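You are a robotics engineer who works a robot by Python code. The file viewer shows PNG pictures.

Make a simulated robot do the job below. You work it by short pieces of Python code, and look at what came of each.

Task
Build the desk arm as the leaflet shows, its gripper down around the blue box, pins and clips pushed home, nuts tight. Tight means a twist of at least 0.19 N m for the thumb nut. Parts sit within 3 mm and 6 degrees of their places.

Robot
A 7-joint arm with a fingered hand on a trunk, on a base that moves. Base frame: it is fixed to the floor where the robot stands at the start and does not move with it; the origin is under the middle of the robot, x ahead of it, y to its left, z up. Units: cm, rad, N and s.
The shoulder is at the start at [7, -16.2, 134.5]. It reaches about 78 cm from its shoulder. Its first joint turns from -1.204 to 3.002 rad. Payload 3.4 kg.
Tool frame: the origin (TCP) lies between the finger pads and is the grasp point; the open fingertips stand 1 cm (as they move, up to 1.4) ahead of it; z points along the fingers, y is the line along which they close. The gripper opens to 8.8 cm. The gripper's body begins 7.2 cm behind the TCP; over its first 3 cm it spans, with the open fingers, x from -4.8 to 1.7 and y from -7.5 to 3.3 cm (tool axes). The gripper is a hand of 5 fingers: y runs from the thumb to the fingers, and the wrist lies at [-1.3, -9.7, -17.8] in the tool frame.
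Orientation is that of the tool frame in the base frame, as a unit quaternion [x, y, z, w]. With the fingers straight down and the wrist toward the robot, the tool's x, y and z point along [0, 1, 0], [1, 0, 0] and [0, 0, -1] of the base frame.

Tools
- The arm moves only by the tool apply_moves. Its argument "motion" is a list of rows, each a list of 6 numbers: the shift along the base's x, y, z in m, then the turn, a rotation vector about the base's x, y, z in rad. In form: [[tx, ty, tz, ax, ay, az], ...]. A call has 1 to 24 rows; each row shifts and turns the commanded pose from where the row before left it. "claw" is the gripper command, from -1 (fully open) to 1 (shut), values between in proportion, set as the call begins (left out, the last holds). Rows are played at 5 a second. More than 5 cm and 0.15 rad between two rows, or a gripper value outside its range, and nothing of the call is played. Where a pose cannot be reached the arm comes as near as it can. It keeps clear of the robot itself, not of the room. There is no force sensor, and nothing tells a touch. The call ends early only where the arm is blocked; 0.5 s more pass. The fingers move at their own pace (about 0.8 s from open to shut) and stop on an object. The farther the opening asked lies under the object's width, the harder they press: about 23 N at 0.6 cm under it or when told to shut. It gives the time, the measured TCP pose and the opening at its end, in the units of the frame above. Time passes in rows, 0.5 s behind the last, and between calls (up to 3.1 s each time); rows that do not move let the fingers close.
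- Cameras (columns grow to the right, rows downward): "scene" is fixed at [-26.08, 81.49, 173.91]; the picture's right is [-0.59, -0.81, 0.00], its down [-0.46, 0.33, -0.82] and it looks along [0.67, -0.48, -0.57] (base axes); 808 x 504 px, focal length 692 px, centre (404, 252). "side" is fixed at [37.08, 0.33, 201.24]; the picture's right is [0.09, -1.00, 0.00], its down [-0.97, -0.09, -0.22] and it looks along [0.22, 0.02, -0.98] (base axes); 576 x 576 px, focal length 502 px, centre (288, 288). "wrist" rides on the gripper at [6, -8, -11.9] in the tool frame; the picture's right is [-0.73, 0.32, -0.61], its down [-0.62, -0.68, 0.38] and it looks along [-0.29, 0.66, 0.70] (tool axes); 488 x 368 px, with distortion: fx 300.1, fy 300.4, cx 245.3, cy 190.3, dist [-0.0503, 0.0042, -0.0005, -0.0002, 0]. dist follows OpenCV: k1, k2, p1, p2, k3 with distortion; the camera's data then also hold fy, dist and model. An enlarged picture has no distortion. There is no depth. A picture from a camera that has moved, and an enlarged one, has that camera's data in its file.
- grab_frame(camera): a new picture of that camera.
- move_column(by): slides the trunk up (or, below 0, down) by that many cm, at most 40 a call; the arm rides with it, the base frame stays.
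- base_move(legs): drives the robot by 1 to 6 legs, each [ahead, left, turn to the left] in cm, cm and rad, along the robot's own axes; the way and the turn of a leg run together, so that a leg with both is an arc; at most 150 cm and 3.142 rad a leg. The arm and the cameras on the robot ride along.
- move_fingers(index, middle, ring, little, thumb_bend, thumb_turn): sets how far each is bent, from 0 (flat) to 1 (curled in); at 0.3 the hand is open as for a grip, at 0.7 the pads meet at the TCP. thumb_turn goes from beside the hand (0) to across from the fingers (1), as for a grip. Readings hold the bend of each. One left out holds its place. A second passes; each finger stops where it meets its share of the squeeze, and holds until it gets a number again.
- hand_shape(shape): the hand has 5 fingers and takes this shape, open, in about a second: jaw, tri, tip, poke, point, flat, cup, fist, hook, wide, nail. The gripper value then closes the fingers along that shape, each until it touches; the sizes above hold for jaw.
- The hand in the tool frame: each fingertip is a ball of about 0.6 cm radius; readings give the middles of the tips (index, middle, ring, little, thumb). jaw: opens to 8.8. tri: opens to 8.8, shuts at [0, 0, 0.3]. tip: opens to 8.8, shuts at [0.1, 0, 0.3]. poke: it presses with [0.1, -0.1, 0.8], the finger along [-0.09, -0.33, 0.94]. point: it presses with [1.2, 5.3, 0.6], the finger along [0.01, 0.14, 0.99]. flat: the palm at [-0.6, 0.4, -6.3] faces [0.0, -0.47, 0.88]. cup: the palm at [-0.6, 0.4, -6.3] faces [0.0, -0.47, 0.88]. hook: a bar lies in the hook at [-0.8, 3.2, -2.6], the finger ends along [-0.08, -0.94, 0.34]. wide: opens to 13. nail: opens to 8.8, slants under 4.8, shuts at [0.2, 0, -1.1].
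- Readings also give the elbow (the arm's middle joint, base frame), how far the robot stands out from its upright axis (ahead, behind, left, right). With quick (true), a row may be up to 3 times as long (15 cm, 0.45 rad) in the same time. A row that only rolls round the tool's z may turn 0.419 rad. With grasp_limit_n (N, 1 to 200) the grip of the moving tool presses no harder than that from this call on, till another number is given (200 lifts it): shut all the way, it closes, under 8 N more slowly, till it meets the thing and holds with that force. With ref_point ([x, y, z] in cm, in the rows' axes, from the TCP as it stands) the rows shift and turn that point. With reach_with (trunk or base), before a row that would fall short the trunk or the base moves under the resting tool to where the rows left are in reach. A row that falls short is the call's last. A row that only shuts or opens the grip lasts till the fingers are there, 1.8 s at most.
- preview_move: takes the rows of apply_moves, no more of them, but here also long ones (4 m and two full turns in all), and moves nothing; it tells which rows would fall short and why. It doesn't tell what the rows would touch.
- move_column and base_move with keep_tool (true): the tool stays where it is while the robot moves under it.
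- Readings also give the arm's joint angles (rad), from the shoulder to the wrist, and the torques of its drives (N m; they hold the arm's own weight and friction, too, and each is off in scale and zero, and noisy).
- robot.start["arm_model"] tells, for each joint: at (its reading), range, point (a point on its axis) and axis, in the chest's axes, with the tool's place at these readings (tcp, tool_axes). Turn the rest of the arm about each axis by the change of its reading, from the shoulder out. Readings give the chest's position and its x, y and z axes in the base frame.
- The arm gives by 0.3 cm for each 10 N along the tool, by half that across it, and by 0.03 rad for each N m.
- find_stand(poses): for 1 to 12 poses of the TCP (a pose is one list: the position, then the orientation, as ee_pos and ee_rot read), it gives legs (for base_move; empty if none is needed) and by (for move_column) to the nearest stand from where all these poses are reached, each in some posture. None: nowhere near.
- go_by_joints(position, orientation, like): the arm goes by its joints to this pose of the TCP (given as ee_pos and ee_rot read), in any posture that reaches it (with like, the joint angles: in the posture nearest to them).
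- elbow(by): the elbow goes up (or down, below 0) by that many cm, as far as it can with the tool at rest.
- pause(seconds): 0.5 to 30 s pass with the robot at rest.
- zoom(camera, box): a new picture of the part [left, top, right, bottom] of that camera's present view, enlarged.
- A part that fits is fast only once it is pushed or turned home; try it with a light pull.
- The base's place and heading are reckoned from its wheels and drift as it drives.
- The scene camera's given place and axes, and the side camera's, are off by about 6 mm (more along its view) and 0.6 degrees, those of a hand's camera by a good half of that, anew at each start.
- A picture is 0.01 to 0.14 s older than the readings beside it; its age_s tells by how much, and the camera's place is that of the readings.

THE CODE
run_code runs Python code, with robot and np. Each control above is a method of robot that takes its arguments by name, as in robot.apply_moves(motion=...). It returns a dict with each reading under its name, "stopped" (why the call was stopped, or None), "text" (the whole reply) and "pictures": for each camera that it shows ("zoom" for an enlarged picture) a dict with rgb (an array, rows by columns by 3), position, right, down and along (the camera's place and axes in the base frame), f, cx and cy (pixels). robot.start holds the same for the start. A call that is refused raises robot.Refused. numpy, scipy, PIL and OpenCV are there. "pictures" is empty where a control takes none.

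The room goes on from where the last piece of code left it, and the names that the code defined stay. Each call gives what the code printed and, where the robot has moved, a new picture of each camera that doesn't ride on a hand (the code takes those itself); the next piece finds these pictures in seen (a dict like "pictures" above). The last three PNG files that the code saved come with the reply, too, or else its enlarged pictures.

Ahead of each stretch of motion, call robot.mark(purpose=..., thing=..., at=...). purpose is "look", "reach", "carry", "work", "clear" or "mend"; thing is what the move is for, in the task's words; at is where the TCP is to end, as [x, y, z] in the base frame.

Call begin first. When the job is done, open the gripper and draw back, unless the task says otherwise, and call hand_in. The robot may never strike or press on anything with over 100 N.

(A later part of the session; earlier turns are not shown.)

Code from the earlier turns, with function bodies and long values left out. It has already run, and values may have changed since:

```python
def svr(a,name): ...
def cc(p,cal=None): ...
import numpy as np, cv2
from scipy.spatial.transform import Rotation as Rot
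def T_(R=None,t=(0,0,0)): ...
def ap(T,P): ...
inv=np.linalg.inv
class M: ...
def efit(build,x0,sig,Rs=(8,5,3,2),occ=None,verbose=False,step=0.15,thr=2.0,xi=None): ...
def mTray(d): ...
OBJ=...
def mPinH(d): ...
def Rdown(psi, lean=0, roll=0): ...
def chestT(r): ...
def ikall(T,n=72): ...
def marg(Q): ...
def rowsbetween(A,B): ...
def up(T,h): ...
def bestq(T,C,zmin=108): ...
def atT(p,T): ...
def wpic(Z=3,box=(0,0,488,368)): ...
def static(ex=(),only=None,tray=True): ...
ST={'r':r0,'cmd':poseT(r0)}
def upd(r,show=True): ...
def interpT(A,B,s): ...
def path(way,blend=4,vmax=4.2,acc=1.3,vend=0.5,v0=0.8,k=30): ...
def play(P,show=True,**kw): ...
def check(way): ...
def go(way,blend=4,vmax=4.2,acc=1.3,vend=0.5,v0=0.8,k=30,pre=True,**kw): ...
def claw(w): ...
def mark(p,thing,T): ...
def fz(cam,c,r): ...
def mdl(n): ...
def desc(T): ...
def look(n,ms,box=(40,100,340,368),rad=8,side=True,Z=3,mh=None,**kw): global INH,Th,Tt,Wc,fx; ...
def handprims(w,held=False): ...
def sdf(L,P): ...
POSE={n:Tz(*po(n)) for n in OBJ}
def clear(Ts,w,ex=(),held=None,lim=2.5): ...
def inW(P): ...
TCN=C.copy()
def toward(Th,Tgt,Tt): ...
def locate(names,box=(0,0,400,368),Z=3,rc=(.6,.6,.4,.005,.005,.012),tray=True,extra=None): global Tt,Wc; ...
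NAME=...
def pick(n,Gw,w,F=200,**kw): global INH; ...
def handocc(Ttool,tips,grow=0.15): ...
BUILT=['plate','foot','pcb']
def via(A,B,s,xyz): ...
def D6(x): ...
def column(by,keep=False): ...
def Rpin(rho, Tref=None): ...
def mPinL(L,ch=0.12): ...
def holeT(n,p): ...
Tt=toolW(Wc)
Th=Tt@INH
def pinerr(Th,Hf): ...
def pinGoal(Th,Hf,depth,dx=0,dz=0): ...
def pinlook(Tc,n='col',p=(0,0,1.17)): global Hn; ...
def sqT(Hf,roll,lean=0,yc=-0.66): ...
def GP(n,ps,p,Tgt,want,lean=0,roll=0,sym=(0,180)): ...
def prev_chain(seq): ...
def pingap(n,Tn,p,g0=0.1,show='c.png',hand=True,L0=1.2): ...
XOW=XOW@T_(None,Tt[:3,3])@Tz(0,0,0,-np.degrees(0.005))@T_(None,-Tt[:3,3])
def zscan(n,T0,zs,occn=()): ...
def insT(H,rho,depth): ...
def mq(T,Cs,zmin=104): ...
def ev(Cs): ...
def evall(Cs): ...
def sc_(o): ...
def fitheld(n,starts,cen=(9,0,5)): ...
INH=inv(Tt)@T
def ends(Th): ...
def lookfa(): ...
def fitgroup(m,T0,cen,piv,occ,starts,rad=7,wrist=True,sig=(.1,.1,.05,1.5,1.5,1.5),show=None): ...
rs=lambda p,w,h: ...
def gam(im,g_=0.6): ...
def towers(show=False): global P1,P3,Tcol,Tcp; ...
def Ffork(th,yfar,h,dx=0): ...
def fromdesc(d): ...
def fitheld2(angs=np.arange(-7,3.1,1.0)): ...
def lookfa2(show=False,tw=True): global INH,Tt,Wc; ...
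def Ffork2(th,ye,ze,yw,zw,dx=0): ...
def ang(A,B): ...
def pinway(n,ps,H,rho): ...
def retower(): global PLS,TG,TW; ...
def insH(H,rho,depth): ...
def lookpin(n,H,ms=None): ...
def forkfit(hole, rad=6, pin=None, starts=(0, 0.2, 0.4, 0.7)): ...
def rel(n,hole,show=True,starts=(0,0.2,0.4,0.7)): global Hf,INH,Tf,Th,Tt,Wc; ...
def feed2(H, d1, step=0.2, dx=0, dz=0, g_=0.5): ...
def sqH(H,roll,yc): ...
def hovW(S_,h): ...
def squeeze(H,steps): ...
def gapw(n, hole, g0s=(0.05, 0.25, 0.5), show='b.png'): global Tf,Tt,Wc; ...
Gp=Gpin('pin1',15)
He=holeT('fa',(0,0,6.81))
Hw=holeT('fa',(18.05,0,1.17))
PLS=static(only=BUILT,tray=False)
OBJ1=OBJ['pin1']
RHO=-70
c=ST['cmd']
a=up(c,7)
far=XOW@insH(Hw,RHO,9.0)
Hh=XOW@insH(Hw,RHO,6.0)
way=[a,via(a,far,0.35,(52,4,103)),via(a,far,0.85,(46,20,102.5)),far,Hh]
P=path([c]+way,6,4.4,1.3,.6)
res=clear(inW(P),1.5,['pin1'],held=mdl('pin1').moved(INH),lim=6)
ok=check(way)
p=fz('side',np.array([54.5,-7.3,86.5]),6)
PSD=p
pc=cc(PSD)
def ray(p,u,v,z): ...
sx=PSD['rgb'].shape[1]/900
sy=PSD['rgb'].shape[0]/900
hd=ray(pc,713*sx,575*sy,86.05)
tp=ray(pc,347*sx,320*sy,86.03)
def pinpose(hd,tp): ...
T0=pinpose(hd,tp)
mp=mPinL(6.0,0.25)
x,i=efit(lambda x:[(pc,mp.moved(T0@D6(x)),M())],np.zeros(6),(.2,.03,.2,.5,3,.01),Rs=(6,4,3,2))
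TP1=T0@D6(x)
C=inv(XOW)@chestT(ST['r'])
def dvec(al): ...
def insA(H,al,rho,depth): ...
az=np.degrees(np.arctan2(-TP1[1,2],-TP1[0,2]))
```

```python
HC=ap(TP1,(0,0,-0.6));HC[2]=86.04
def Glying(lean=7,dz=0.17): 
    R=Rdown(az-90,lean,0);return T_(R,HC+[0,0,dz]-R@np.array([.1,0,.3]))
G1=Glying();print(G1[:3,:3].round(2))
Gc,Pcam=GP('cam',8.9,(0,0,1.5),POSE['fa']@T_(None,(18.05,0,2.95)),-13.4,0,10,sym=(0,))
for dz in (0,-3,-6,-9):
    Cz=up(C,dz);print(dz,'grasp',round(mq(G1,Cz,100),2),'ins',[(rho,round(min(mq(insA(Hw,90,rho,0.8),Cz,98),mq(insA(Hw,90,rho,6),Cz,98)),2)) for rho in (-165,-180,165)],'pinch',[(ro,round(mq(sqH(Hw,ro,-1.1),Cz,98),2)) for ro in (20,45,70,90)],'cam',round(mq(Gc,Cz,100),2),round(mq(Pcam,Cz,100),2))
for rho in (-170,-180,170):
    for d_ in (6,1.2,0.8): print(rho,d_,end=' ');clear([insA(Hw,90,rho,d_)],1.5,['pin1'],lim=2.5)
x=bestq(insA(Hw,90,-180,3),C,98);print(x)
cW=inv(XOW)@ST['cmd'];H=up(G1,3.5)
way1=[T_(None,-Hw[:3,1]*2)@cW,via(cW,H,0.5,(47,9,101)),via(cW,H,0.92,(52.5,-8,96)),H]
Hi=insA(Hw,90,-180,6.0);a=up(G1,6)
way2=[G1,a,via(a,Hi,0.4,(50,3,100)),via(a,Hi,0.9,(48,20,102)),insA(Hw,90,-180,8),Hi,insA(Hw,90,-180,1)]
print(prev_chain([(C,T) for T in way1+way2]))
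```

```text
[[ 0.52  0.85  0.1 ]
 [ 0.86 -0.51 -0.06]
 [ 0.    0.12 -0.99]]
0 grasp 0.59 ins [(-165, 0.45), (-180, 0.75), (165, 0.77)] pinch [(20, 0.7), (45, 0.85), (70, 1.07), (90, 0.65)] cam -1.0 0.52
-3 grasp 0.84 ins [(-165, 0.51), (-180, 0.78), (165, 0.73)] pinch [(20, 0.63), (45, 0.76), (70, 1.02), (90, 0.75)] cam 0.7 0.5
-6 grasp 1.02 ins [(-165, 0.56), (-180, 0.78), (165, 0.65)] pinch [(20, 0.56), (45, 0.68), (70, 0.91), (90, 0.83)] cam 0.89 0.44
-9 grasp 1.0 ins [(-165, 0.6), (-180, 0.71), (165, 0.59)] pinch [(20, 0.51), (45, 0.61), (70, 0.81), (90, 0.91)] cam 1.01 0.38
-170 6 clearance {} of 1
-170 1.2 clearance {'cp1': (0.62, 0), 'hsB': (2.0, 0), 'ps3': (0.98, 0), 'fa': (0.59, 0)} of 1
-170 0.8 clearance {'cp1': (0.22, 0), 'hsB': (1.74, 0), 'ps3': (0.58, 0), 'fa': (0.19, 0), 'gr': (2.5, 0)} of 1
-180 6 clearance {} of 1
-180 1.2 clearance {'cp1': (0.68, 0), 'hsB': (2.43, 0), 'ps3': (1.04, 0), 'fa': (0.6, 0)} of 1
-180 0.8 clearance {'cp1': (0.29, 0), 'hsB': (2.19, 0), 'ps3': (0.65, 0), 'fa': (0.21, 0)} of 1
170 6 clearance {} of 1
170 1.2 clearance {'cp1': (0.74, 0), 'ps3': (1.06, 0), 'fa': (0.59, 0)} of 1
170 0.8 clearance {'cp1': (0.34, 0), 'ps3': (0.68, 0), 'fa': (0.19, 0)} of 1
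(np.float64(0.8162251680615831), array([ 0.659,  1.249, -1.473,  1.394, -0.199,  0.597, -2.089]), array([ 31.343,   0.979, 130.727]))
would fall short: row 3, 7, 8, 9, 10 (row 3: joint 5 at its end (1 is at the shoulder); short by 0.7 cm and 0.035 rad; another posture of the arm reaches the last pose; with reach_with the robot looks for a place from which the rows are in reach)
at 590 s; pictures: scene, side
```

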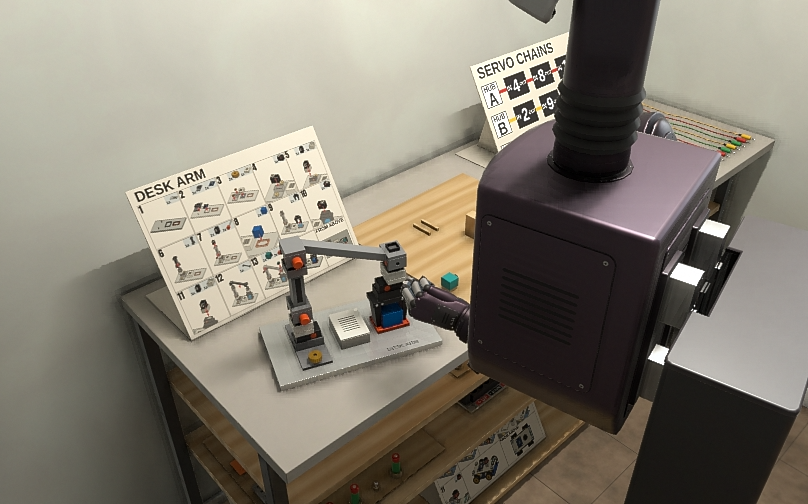

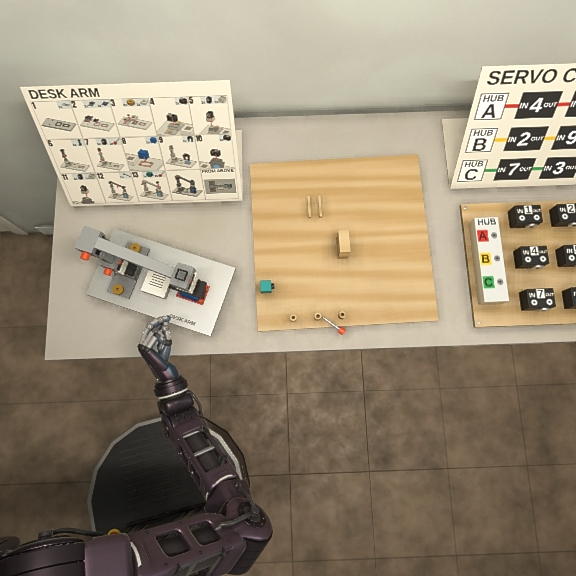

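```python
def branch(T,Cc,f):
    Q,E=ikall(inv(Cc)@T)
    if len(Q)==0: return None
    Ew=ap(Cc,E);k=f(Q)&(Ew[:,2]>100)&(Q[:,2]<0)
    if not k.any(): return None
    m=marg(Q[k]);i=m.argmax();return round(float(m[i]),2),Q[k][i].round(1).tolist(),Ew[k][i].round(0).tolist()
Cz=up(C,-4)
print('grasp',branch(G1,Cz,lambda Q:Q[:,4]+Q[:,6]>0))
for rho in (120,135,150,165,180): print(rho,branch(insA(Hw,90,rho,6),Cz,lambda Q:Q[:,4]+Q[:,6]>0),branch(insA(Hw,90,rho,1.2),Cz,lambda Q:Q[:,4]+Q[:,6]>0))
for ro in (20,45,70): print('pinch',ro,branch(sqH(Hw,ro,-1.1),Cz,lambda Q:Q[:,4]+Q[:,6]>0))
H=up(G1,3.5);b0=T_(None,-Hw[:3,1]*2)@cW
for nm,Rm,pm in (('a',Rdown(15,0,0),(50,8,100)),('b',Rdown(10,-15,0),(48,10,101)),('c',Rdown(10,15,0),(48,10,101)),('d',Rdown(0,0,15),(48,8,101)),('e',Rdown(0,0,-15),(48,8,101)),('f',Rdown(20,0,20),(46,12,103)),('g',Rdown(-10,-10,10),(46,10,103))):
    Tm=T_(Rm,pm);seq=[b0,via(cW,Tm,0.5,(46.5,18,102)),Tm,via(Tm,H,0.8,(52.5,-7,95)),H,G1]
    print(nm,prev_chain([(C,T) for T in seq])[:120])
```

```text
grasp (0.91, [-0.1, 1.1, -0.4, 0.9, 0.3, -0.3, 1.3], [24.0, 0.0, 120.0])
120 (0.03, [1.2, 1.2, -1.6, 1.9, 1.3, -1.4, 3.0], [37.0, 4.0, 131.0]) (0.17, [1.5, 1.1, -2.0, 1.7, 1.4, -1.2, 2.8], [39.0, 6.0, 135.0])
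135 (0.2, [0.8, 1.3, -1.2, 1.9, 1.3, -1.2, 2.8], [32.0, 1.0, 129.0]) (0.33, [1.3, 1.2, -1.8, 1.7, 1.5, -1.0, 2.7], [36.0, 3.0, 133.0])
150 (0.44, [0.3, 1.3, -0.8, 1.9, 1.4, -0.9, 2.6], [29.0, -1.0, 129.0]) (0.63, [1.4, 1.3, -1.9, 1.7, 1.7, -0.7, 2.4], [34.0, 1.0, 133.0])
165 (0.7, [0.1, 1.4, -0.6, 1.8, 1.8, -0.6, 2.1], [27.0, -2.0, 128.0]) (0.77, [0.7, 1.3, -1.3, 1.6, 2.1, -0.6, 1.9], [31.0, -0.0, 130.0])
180 (0.69, [-0.2, 1.2, -0.2, 1.7, 2.1, -0.7, 1.7], [24.0, -1.0, 123.0]) (0.6, [0.1, 1.2, -0.5, 1.4, 2.2, -0.8, 1.6], [27.0, 0.0, 123.0])
pinch 20 (0.6, [0.7, 1.3, -1.2, 1.9, 0.5, -0.8, 1.8], [32.0, 1.0, 129.0])
pinch 45 (0.73, [0.1, 1.3, -0.7, 1.8, 0.2, -0.3, 2.1], [28.0, -1.0, 127.0])
pinch 70 (0.98, [-0.0, 1.1, -0.6, 1.5, 0.8, 0.3, 1.6], [26.0, -0.0, 122.0])
a every row is in reach
b every row is in reach
c every row is in reach
d every row is in reach
e would fall short: row 3, 4, 5 (row 3: joint 5 at its end (1 is at the shoulder); short by 4.0 cm and 0.332 rad; another 
f every row is in reach
g would fall short: row 3, 4 (row 3: joint 5 at its end (1 is at the shoulder); short by 4.5 cm and 0.593 rad; another pos
at 590 s; pictures: scene, side
```

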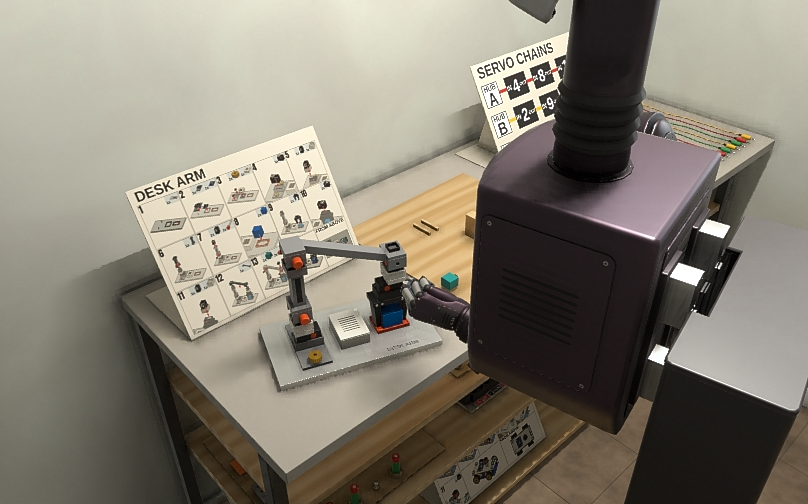

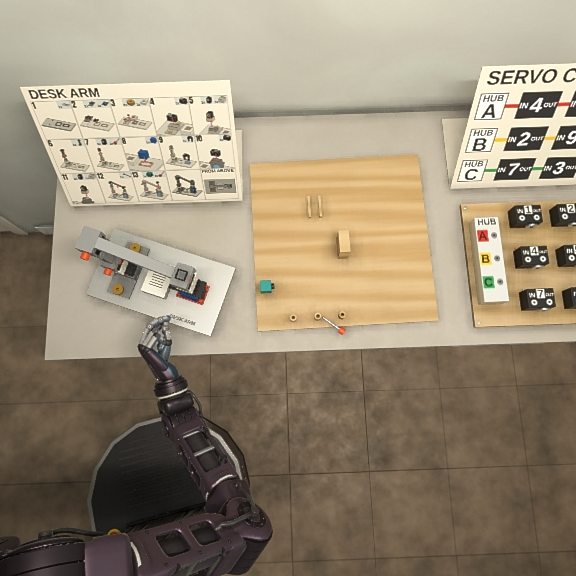

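```python
Cz=up(C,-4);H0=up(G1,7.5);H=up(G1,3.5);Tm=T_(Rdown(5,0,10),(48.5,8,102))
way1=[b0,via(cW,Tm,0.5,(46.5,18,102.5)),Tm,via(Tm,H0,0.85,(52.5,-7.5,97)),H0]
RH2=172;Hi=insA(Hw,90,RH2,6.0);a=up(G1,6)
way2=[H,G1,a,via(a,Hi,0.4,(50,3,100)),via(a,Hi,0.92,(48,20,102)),insA(Hw,90,RH2,8),Hi,insA(Hw,90,RH2,1.2)]
txt=prev_chain([(C,T) for T in way1]+[(Cz,T) for T in way2]);print(txt)
c=ST['cmd'];way=[XOW@T for T in way1];P=path([c]+way,6,4.4,1.3,.6);res=clear(inW(P),8.8,['pin1'],lim=4)
if 'every row' in txt and min([v[0] for v in res.values()]+[9])>1.5:
    mark('mend',NAME['pin1'],XOW@G1)
    r=upd(robot.hand_shape(shape='tip'));print(r['fingertips'])
    r=go(way,blend=6,vmax=4.4,acc=1.3,vend=.6,claw=claw(3.2),grasp_limit_n=12)
    r=column(-4);print(r['fingertips'])
    OBJ['pin1']=[lambda d:mPinL(6.0,0.25),None]+list(OBJ1[2:]);POSE['pin1']=TP1
    Wc=wpic(3,(0,0,400,368));svr(cv2.resize(Wc['rgb'],None,fx=.8,fy=.8),'a.png')
```

```text
every row is in reach
clearance {} of 21
t 590.7 stop None pos [50.96, 25.24, 101.48] w 7.93 q [-0.295, 0.656, -0.501, 1.588, 1.037, 0.866, -1.787] elb [15.86, 6.49, 115.33]
[[0.18, 4.53, 0.28], [-0.72, -0.38, -3.89], [-2.11, -0.54, -5.0], [-3.13, -0.62, -5.47], [0.06, -4.64, 0.21]]
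preview: every row is in reach
t 596.5 stop None pos [53.49, -11.19, 93.49] w 2.95 q [-0.08, 0.565, 0.73, 1.131, 0.424, -0.714, 0.07] elb [20.79, 7.51, 115.14]
  rows 21 meas-cmd [ 0.14   0.095 -0.351] [ 0.003 -0.     0.008]
t 597.6 stop None pos [53.57, -11.36, 89.61] w 2.95 q [-0.077, 0.562, 0.737, 1.127, 0.421, -0.712, 0.059] elb [20.96, 7.72, 110.92]
chest dz -4.039999999999992 meas-cmd before [ 0.001  0.001 -0.004  0.003 -0.     0.008] after [ 0.002 -0.001 -0.002 -0.003  0.001  0.006]
[[-0.02, 2.11, 0.4], [-0.77, -0.29, -3.97], [-2.11, -0.6, -4.61], [-3.08, -0.78, -5.17], [0.01, -2.31, 0.34]]
at 598 s; pictures: scene, side, a.png
```

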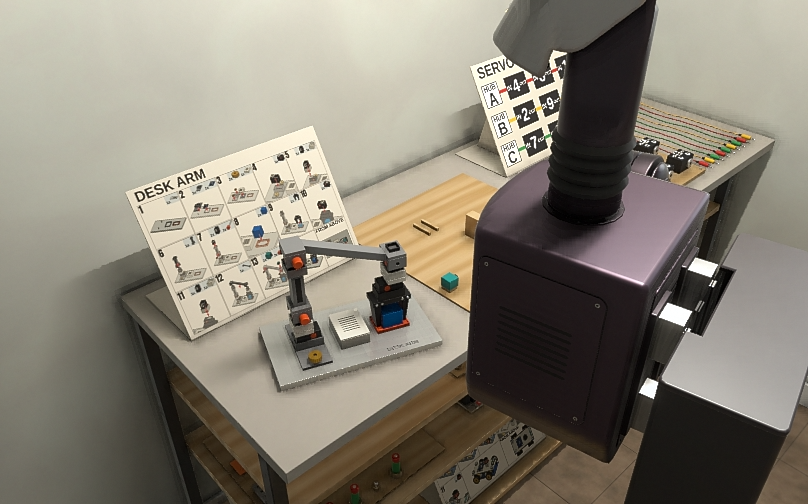

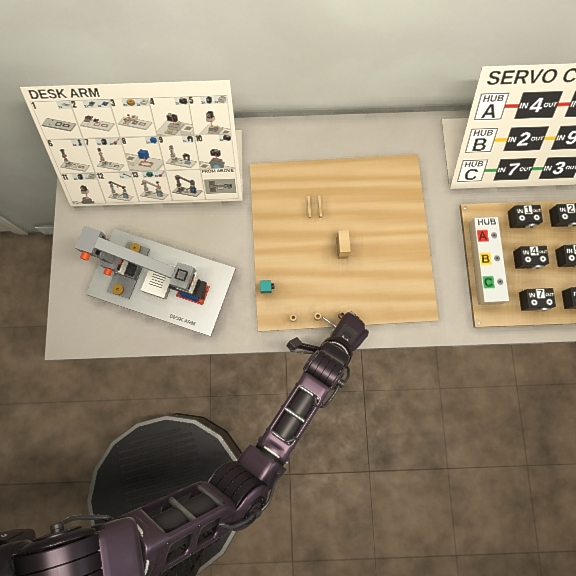

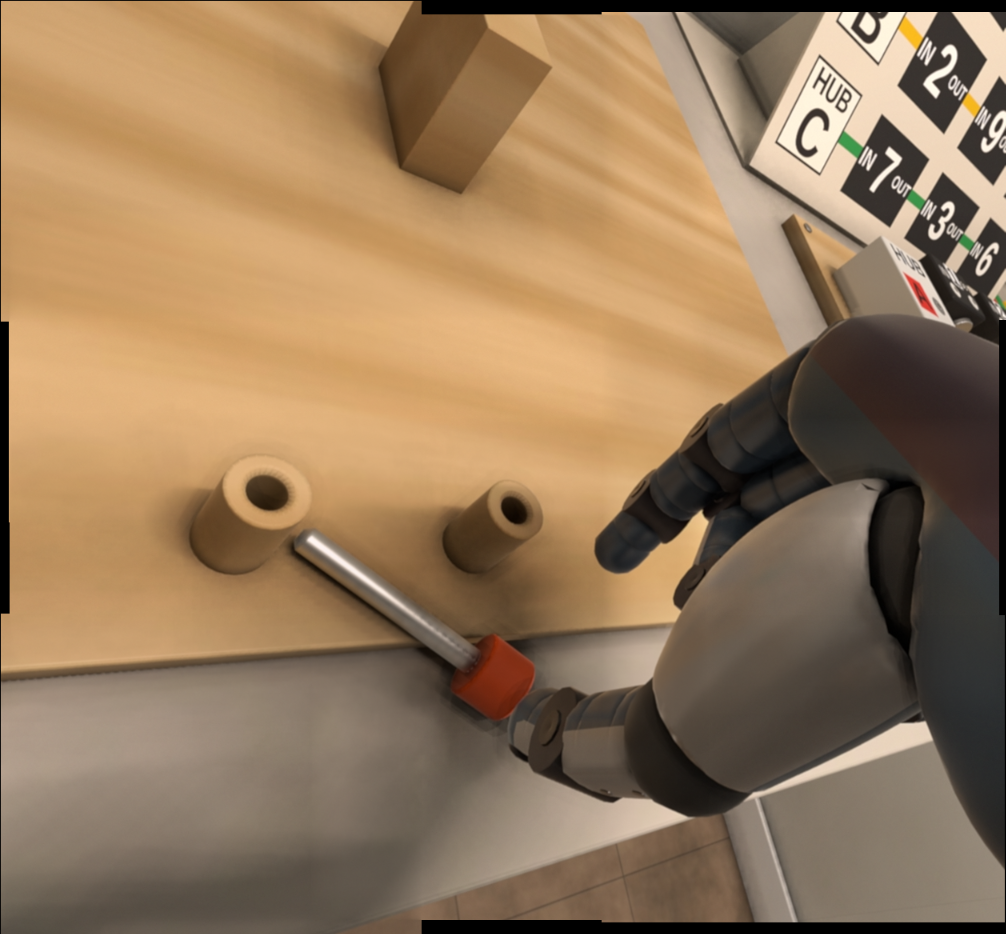

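```python
h1=ray(pc,269*sx,301*sy,87.874);h2=ray(pc,685*sx,277*sy,87.874);print(h1,h2)
HOL=M()
for h_ in (np.array([56.123,-4.688]),h2[:2]+np.array([56.123,-4.688])-h1[:2]):
    HOL.cylinder((h_[0],h_[1],85.73),(h_[0],h_[1],87.874),0.772);HOL.circle((h_[0],h_[1],87.874),0.37)
def locpin():
    global TP1
    locate([],box=(0,60,330,368),Z=3,extra=M().add(HOL).add(mdl('pin1').moved(TP1)),rc=(.4,.4,.3,.004,.004,.008))
    p=atT(Wc,Tt@TCN);ho=M().add(handocc(Tt,ST['r']['fingertips'],0.15)).add(HOL);T0=TP1
    x,i=efit(lambda x:[(p,mdl('pin1').moved(T0@D6(x)),ho)],np.zeros(6),(.15,.02,.15,.4,2,.01),Rs=(6,4,3,2));TP1=T0@D6(x);print('pin shift',x.round(3),i['n'],round(i['inl'],2))
    tips=ap(Tt,np.array(ST['r']['fingertips']));print('index, thumb in pin frame (across, up, along; head centre at along=-0.6)',ap(inv(TP1),tips[[0,4]]).round(2),'z',tips[[0,4],2].round(2))
locpin();print(TP1[:3,:3].round(2))
HC=ap(TP1,(0,0,-0.6));HC[2]=86.04;az=np.degrees(np.arctan2(-TP1[1,2],-TP1[0,2]))
def Glying(lean=7,dz=0.17,out=0.05): 
    R=Rdown(az-90,lean,0);return T_(R,HC+[0,0,dz]+TP1[:3,2]*out-R@np.array([0.03,-0.1,.35]))
G1=Glying();hp=np.array([[h2[0]+0.772*np.cos(t),h2[1]+0.772*np.sin(t),z] for t in np.linspace(0,6.3,30) for z in (86,87,87.87)])
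print('holder clearance',[round(float(sdf(handprims(3.0),ap(inv(up(G1,h)),hp)).min()),2) for h in (0,1,2)],ap(inv(G1),h2).round(2))
```

```text
[56.109 -4.684 87.874] [ 56.926 -10.226  87.874]
fit cam [-0.005  0.002 -0.01  -0.    -0.    -0.001] part [0. 0. 0. 0. 0. 0.] n [339] med 0.43 inl 0.80 sd [0. 0. 0. 0. 0. 0.]
tool [ 53.472 -10.627  89.775 173.089  -0.112  59.158] resid [-0.075  0.024 -0.023  0.229  0.001 -0.063]
pin shift [-0.057 -0.    -0.071  0.064 -0.99   0.   ] [105] 0.64
index, thumb in pin frame (across, up, along; head centre at along=-0.6) [[ 2.27  3.58 -0.49]
 [-2.13  3.11 -0.41]] z [89.63 89.16]
[[ 0.85  0.   -0.53]
 [-0.53  0.   -0.85]
 [ 0.    1.    0.  ]]
holder clearance [-0.04, 0.16, 0.38] [ 2.12  2.91 -0.96]
at 598 s; pictures: a.png
```

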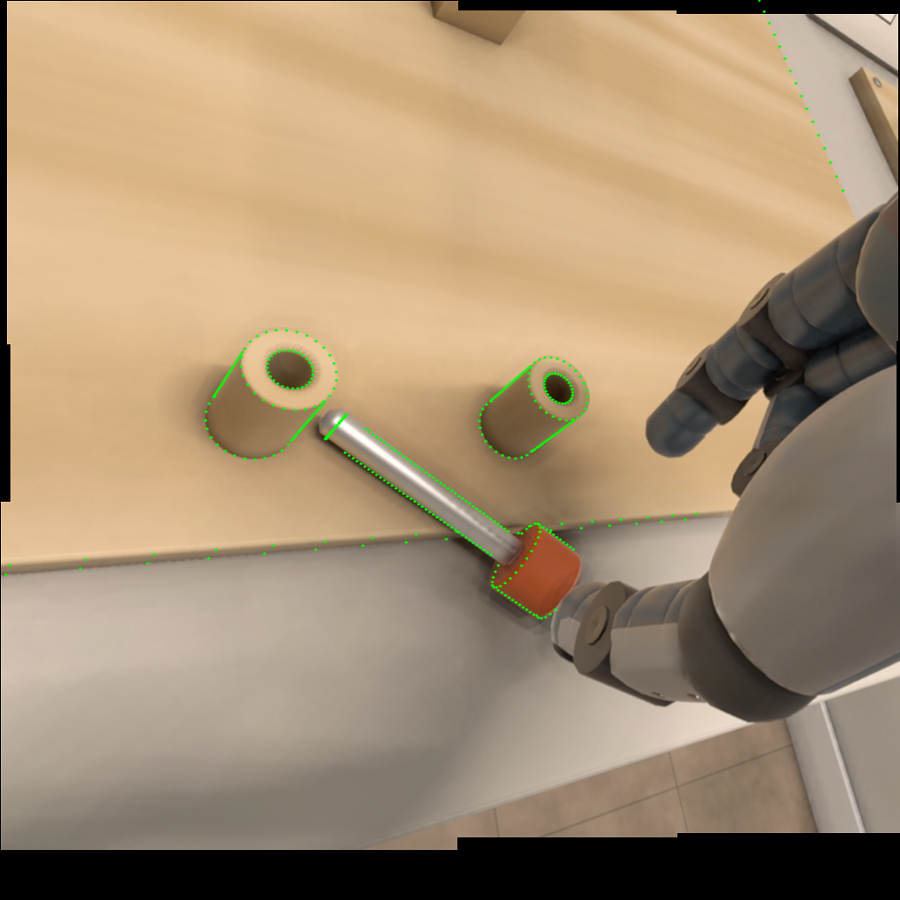

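```python
N=toward(Tt,G1,Tt);h=ST['cmd'][2,3]-N[2,3]
r=go([up(N,h*0.55),N],blend=1.2,vmax=1.5,vend=0.3,claw=claw(2.7))
locpin()
```

```text
preview: every row is in reach
t 598.6 stop None pos [53.48, -11.23, 86.35] w 2.68 q [-0.021, 0.555, 0.709, 0.972, 0.41, -0.593, 0.038] elb [22.4, 8.38, 111.02]
  rows 3 meas-cmd [ 0.152 -0.032 -0.285] [ 0.004 -0.     0.01 ]
fit cam [-0.017  0.013  0.01   0.001  0.    -0.002] part [0. 0. 0. 0. 0. 0.] n [320] med 0.42 inl 0.79 sd [0. 0. 0. 0. 0. 0.]
tool [ 53.474 -10.539  86.585 173.121  -0.209  57.834] resid [-0.    -0.027 -0.028  0.155  0.033 -0.131]
pin shift [-0.003  0.003 -0.025  0.021 -0.046  0.   ] [109] 0.63
index, thumb in pin frame (across, up, along; head centre at along=-0.6) [[ 2.02  0.41 -0.52]
 [-1.94  0.12 -0.55]] z [86.47 86.17]
at 599 s; pictures: scene, side, a.png
```

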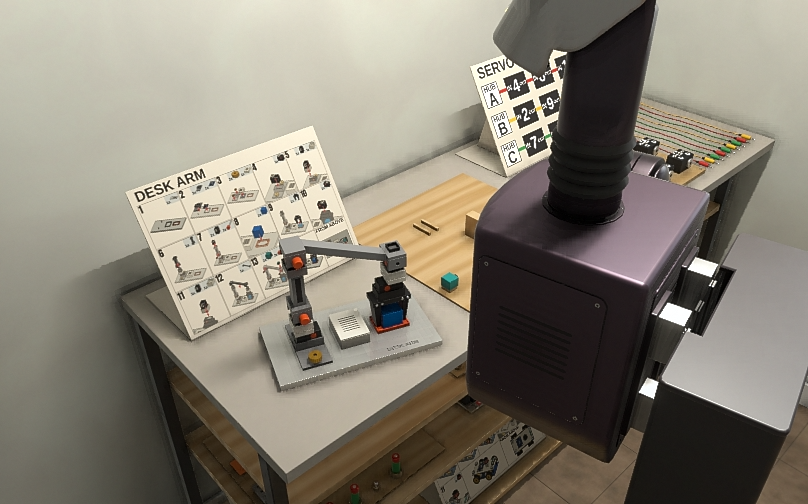

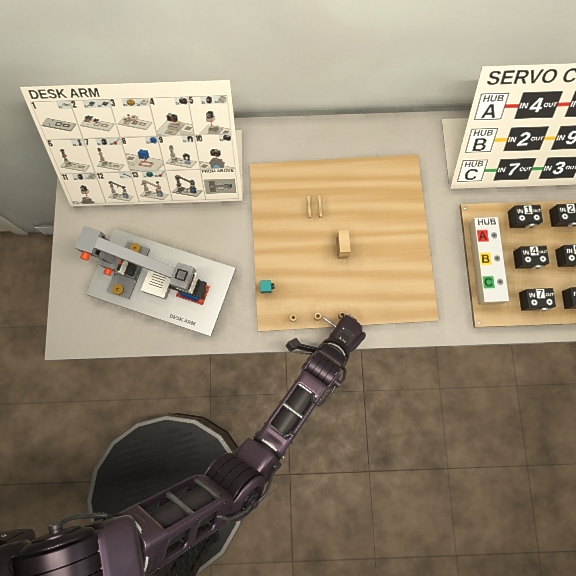

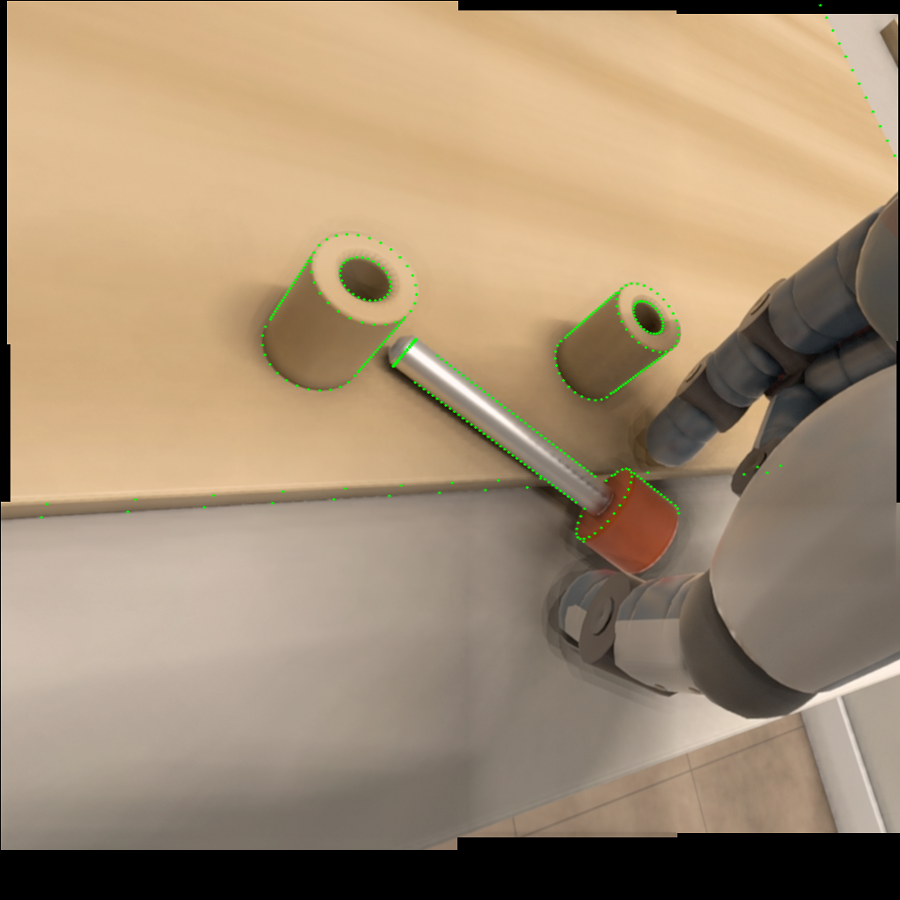

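```python
c=ST['cmd'];r=play([up(c,-0.11)]*6,claw=1.0,grasp_limit_n=12);print(r['fingertips'])
INH=inv(Tt)@TP1
def inhand(ms,rad=5,side=True):
    look('pin1',ms,box=(0,60,330,368),rad=rad,rc=(.3,.3,.3,.004,.004,.008),rh=(.2,.2,.2,.05,.05,.05))
    tips=np.array(ST['r']['fingertips'])[[0,4]];print('head centre in hand',ap(INH,(0,0,-0.6)).round(2),'axis',(-INH[:3,2]).round(3),'tips in pin frame',ap(inv(INH),tips).round(2).tolist())
inhand(M().add(static(only=[],tray=True)).add(HOL))
```

```text
t 600.3 stop None pos [53.6, -11.28, 86.58] w 0.89 q [-0.017, 0.557, 0.709, 0.967, 0.412, -0.586, 0.037] elb [22.07, 8.49, 111.13]
  rows 6 meas-cmd [ 0.272 -0.082  0.055] [ 0.003 -0.003  0.01 ]
[[0.04, 1.08, 0.4], [-0.71, -0.28, -4.35], [-2.13, -0.53, -5.07], [-3.07, -0.71, -5.48], [0.07, -1.09, 0.19]]
fit cam [-0.007 -0.     0.014  0.001  0.     0.   ] part [-0.008 -0.02  -0.017 -0.01   0.007 -0.005] n [207, 87, 3, 42] med 0.43 inl 0.80 sd [0.043 0.033 0.067 0.021 0.027 0.012]
in hand [ -0.419  -0.402   0.465 -92.262  -8.142  91.322] was [ -0.514  -0.145   0.516 -90.303  -6.875  90.083]
tool-XOW residual [ 0.033  0.029 -0.105]
head centre in hand [ 0.18 -0.39  0.49] axis [0.999 0.017 0.039] tips in pin frame [[1.45, 0.29, -0.48], [-0.73, 0.19, -0.47]]
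at 600 s; pictures: scene, side, a.png
```

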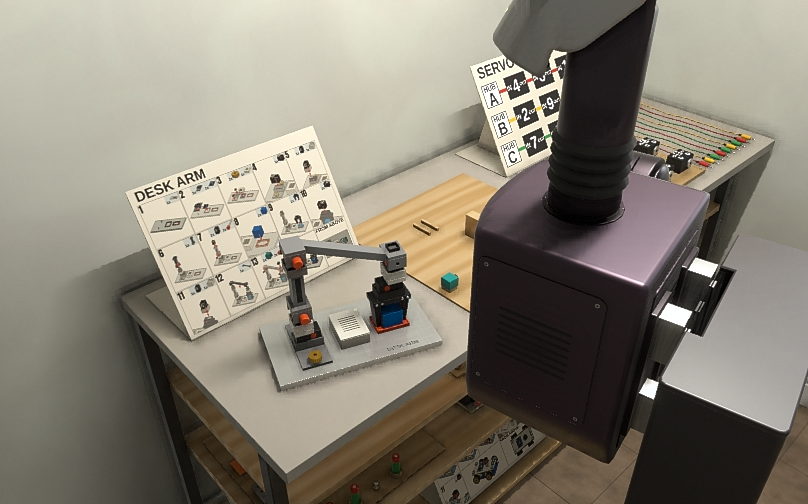

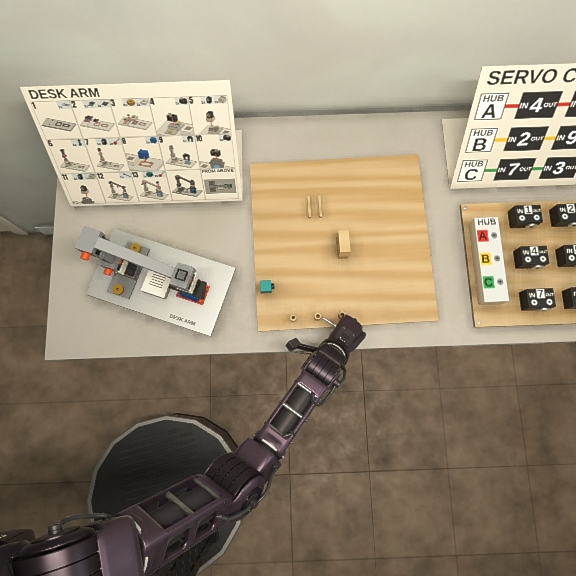

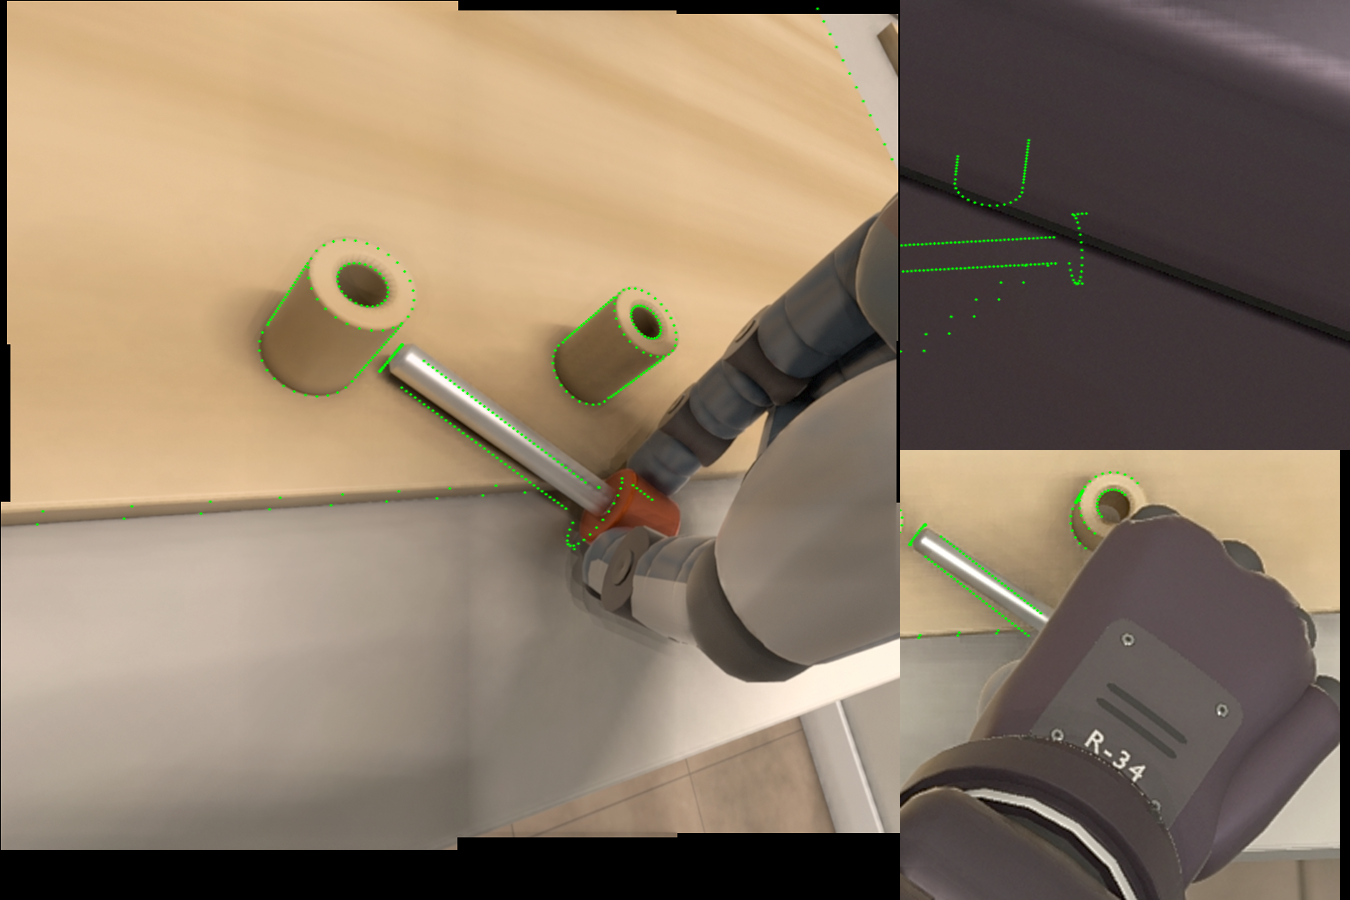

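```python
locpin();INH=inv(Tt)@TP1;print('head centre in hand',ap(INH,(0,0,-0.6)).round(2),'axis',(-INH[:3,2]).round(3))
z1=robot.zoom(camera='wrist',box=[190,170,310,290])['pictures']['zoom'];svr(gam(rs(z1,800,800)),'b.png')
```

```text
fit cam [-0.012  0.005  0.007  0.001 -0.     0.   ] part [0. 0. 0. 0. 0. 0.] n [282] med 0.50 inl 0.78 sd [0. 0. 0. 0. 0. 0.]
tool [ 53.551 -10.559  86.637 172.886  -0.165  57.815] resid [ 0.033  0.03  -0.113  0.151  0.039 -0.143]
pin shift [ 0.17   0.003  0.051 -0.032  1.914  0.   ] [94] 0.5
index, thumb in pin frame (across, up, along; head centre at along=-0.6) [[ 1.13  0.32 -0.59]
 [-1.05  0.26 -0.69]] z [86.37 86.31]
head centre in hand [ 0.01 -0.08  0.58] axis [ 0.999 -0.033  0.001]
at 600 s; pictures: a.png, b.png
```

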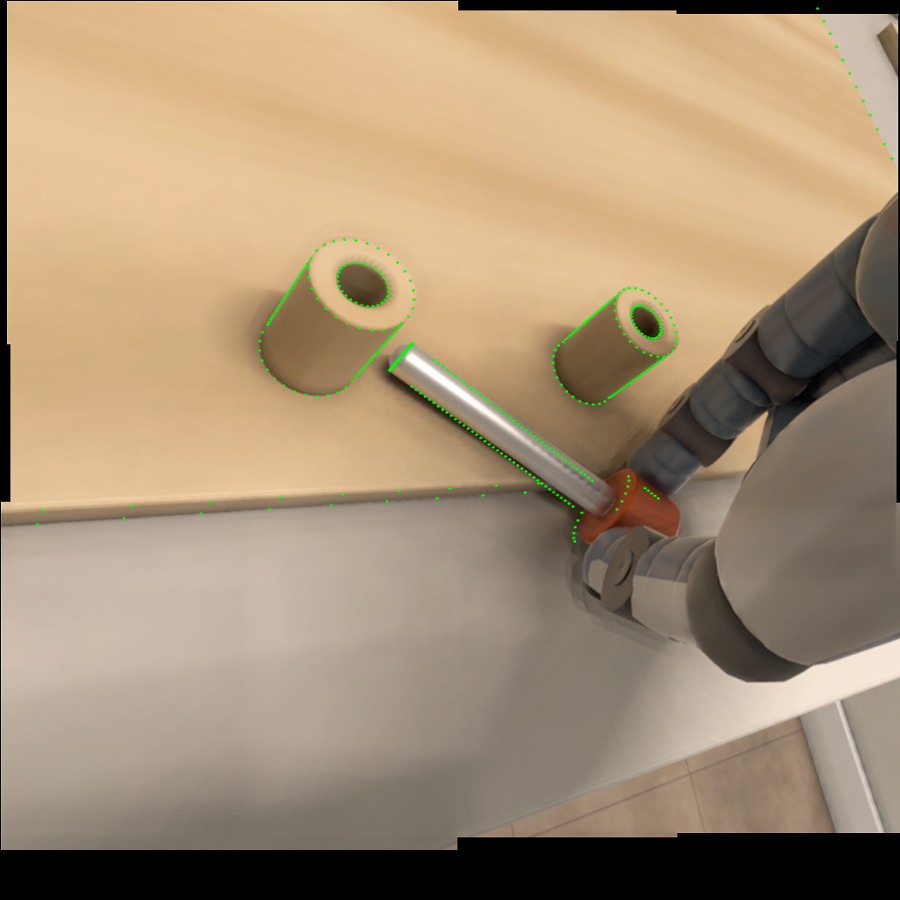

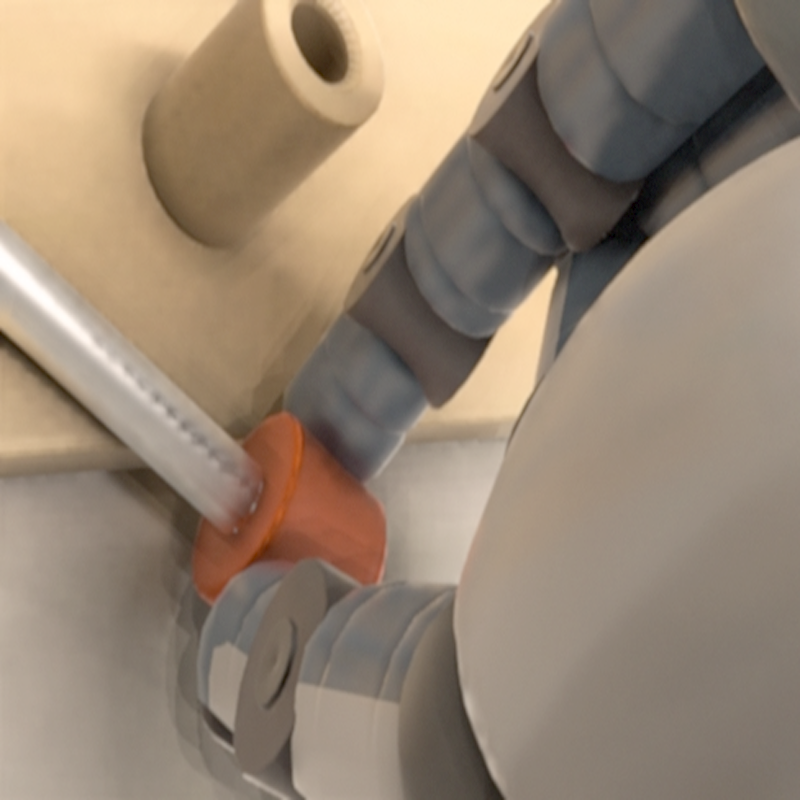

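```python
HC=ap(TP1,(0,0,-0.6));HC[2]=86.04
G1=Glying(lean=14.5,dz=0.08,out=0.0)
N=toward(Tt,G1,Tt);N=up(N,0.13);c=ST['cmd'];print(np.round(rowsbetween(c,N),4))
r=play([c,interpT(c,N,.4),interpT(c,N,.8),N],claw=claw(2.3))
locpin()
```

```text
[-0.    -0.    -0.    -0.073 -0.106 -0.001]
t 602.0 stop None pos [53.49, -11.15, 86.35] w 2.48 q [-0.049, 0.497, 0.738, 1.004, 0.368, -0.442, 0.045] elb [20.94, 9.15, 110.08]
  rows 4 meas-cmd [ 0.17   0.065 -0.152] [0.004 0.003 0.005]
fit cam [-0.042  0.038  0.039  0.002 -0.    -0.001] part [0. 0. 0. 0. 0. 0.] n [267] med 0.43 inl 0.73 sd [0. 0. 0. 0. 0. 0.]
tool [ 53.484 -10.558  86.652 165.979   0.221  57.578] resid [-0.022 -0.054  0.047  0.061  0.236 -0.031]
pin shift [-0.201 -0.002  0.005  0.076 -1.559  0.   ] [100] 0.59
index, thumb in pin frame (across, up, along; head centre at along=-0.6) [[ 1.94  0.78 -0.55]
 [-1.54 -0.04 -0.59]] z [86.84 86.02]
at 602 s; pictures: scene, side, a.png
```

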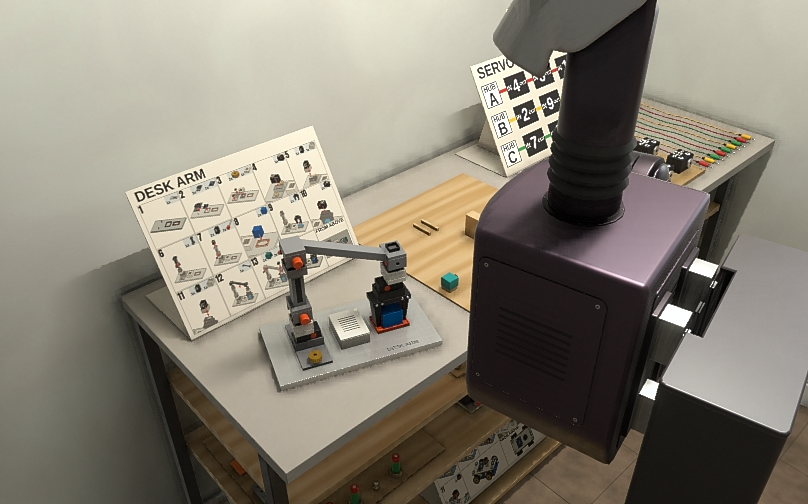

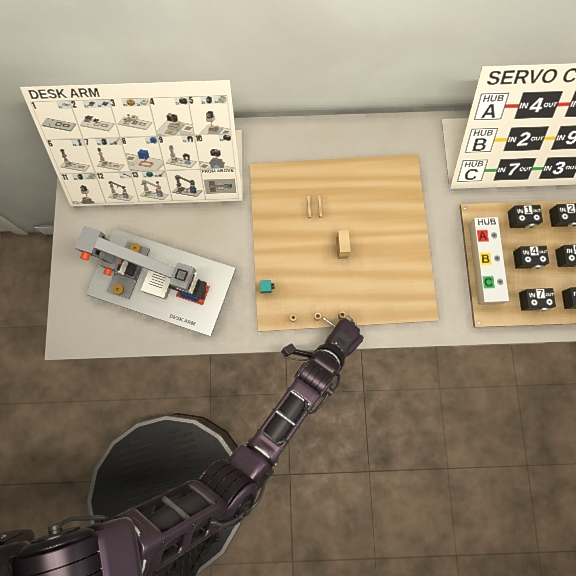

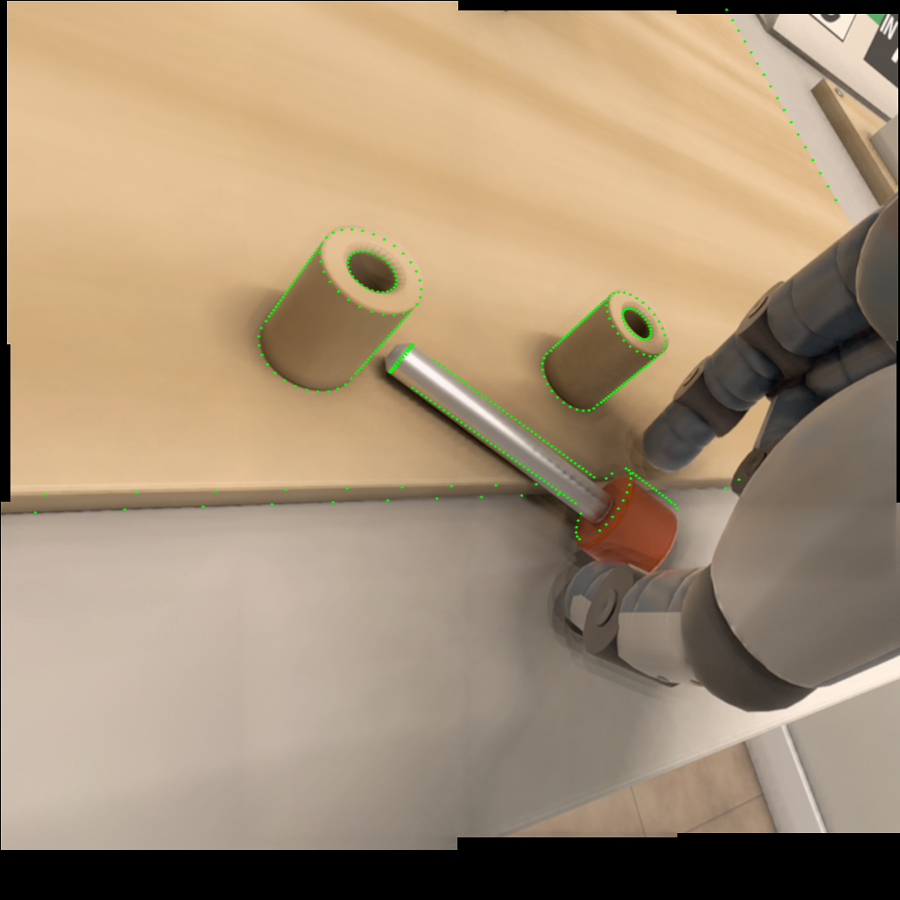

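```python
c=ST['cmd'];v=XOW[:3,:3]@(-TP1[:3,0]*0.08)+np.array([0,0,-0.27])
r=play([T_(None,v*.6)@c,T_(None,v)@c]);locpin()
r=play([ST['cmd']]*4,claw=1.0,grasp_limit_n=12);print(r['fingertips'])
locpin();INH=inv(Tt)@TP1;print('head centre in hand',ap(INH,(0,0,-0.6)).round(2),'axis',(-INH[:3,2]).round(3))
z1=robot.zoom(camera='wrist',box=[190,170,310,290])['pictures']['zoom'];svr(gam(rs(z1,800,800)),'b.png')
```

```text
t 602.9 stop None pos [53.41, -11.21, 86.48] w 2.29 q [-0.051, 0.497, 0.738, 1.0, 0.37, -0.438, 0.044] elb [20.84, 9.53, 110.03]
  rows 2 meas-cmd [ 0.157 -0.038  0.248] [0.002 0.002 0.003]
fit cam [-0.021  0.021  0.023  0.002 -0.    -0.   ] part [0. 0. 0. 0. 0. 0.] n [306] med 0.37 inl 0.85 sd [0. 0. 0. 0. 0. 0.]
tool [ 53.356 -10.481  86.618 165.843   0.214  57.559] resid [-0.067  0.04  -0.054  0.045  0.115 -0.037]
pin shift [-0.012  0.002 -0.001  0.027 -0.086  0.   ] [100] 0.62
index, thumb in pin frame (across, up, along; head centre at along=-0.6) [[ 1.8   0.75 -0.55]
 [-1.57 -0.12 -0.59]] z [86.81 85.94]
t 604.4 stop None pos [53.46, -11.14, 86.25] w 1.22 q [-0.049, 0.494, 0.738, 0.997, 0.368, -0.429, 0.044] elb [21.09, 9.77, 109.77]
  rows 4 meas-cmd [0.207 0.032 0.018] [ 0.001 -0.     0.005]
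[[0.09, 1.08, 0.34], [-0.74, -0.29, -4.73], [-1.99, -0.56, -5.11], [-3.06, -0.63, -5.57], [0.0, -1.09, 0.13]]
fit cam [-0.007  0.01  -0.01   0.003 -0.001 -0.   ] part [0. 0. 0. 0. 0. 0.] n [295] med 0.47 inl 0.77 sd [0. 0. 0. 0. 0. 0.]
tool [ 53.379 -10.542  86.41  165.607  -0.013  57.444] resid [-0.032 -0.023 -0.032  0.186 -0.037 -0.166]
pin shift [ 0.127  0.005 -0.031 -0.048  2.227  0.   ] [97] 0.58
index, thumb in pin frame (across, up, along; head centre at along=-0.6) [[ 1.07  0.29 -0.53]
 [-1.08 -0.05 -0.54]] z [86.35 86.01]
head centre in hand [ 0.11 -0.03  0.35] axis [ 0.999 -0.048 -0.011]
at 604 s; pictures: scene, side, a.png, b.png
```

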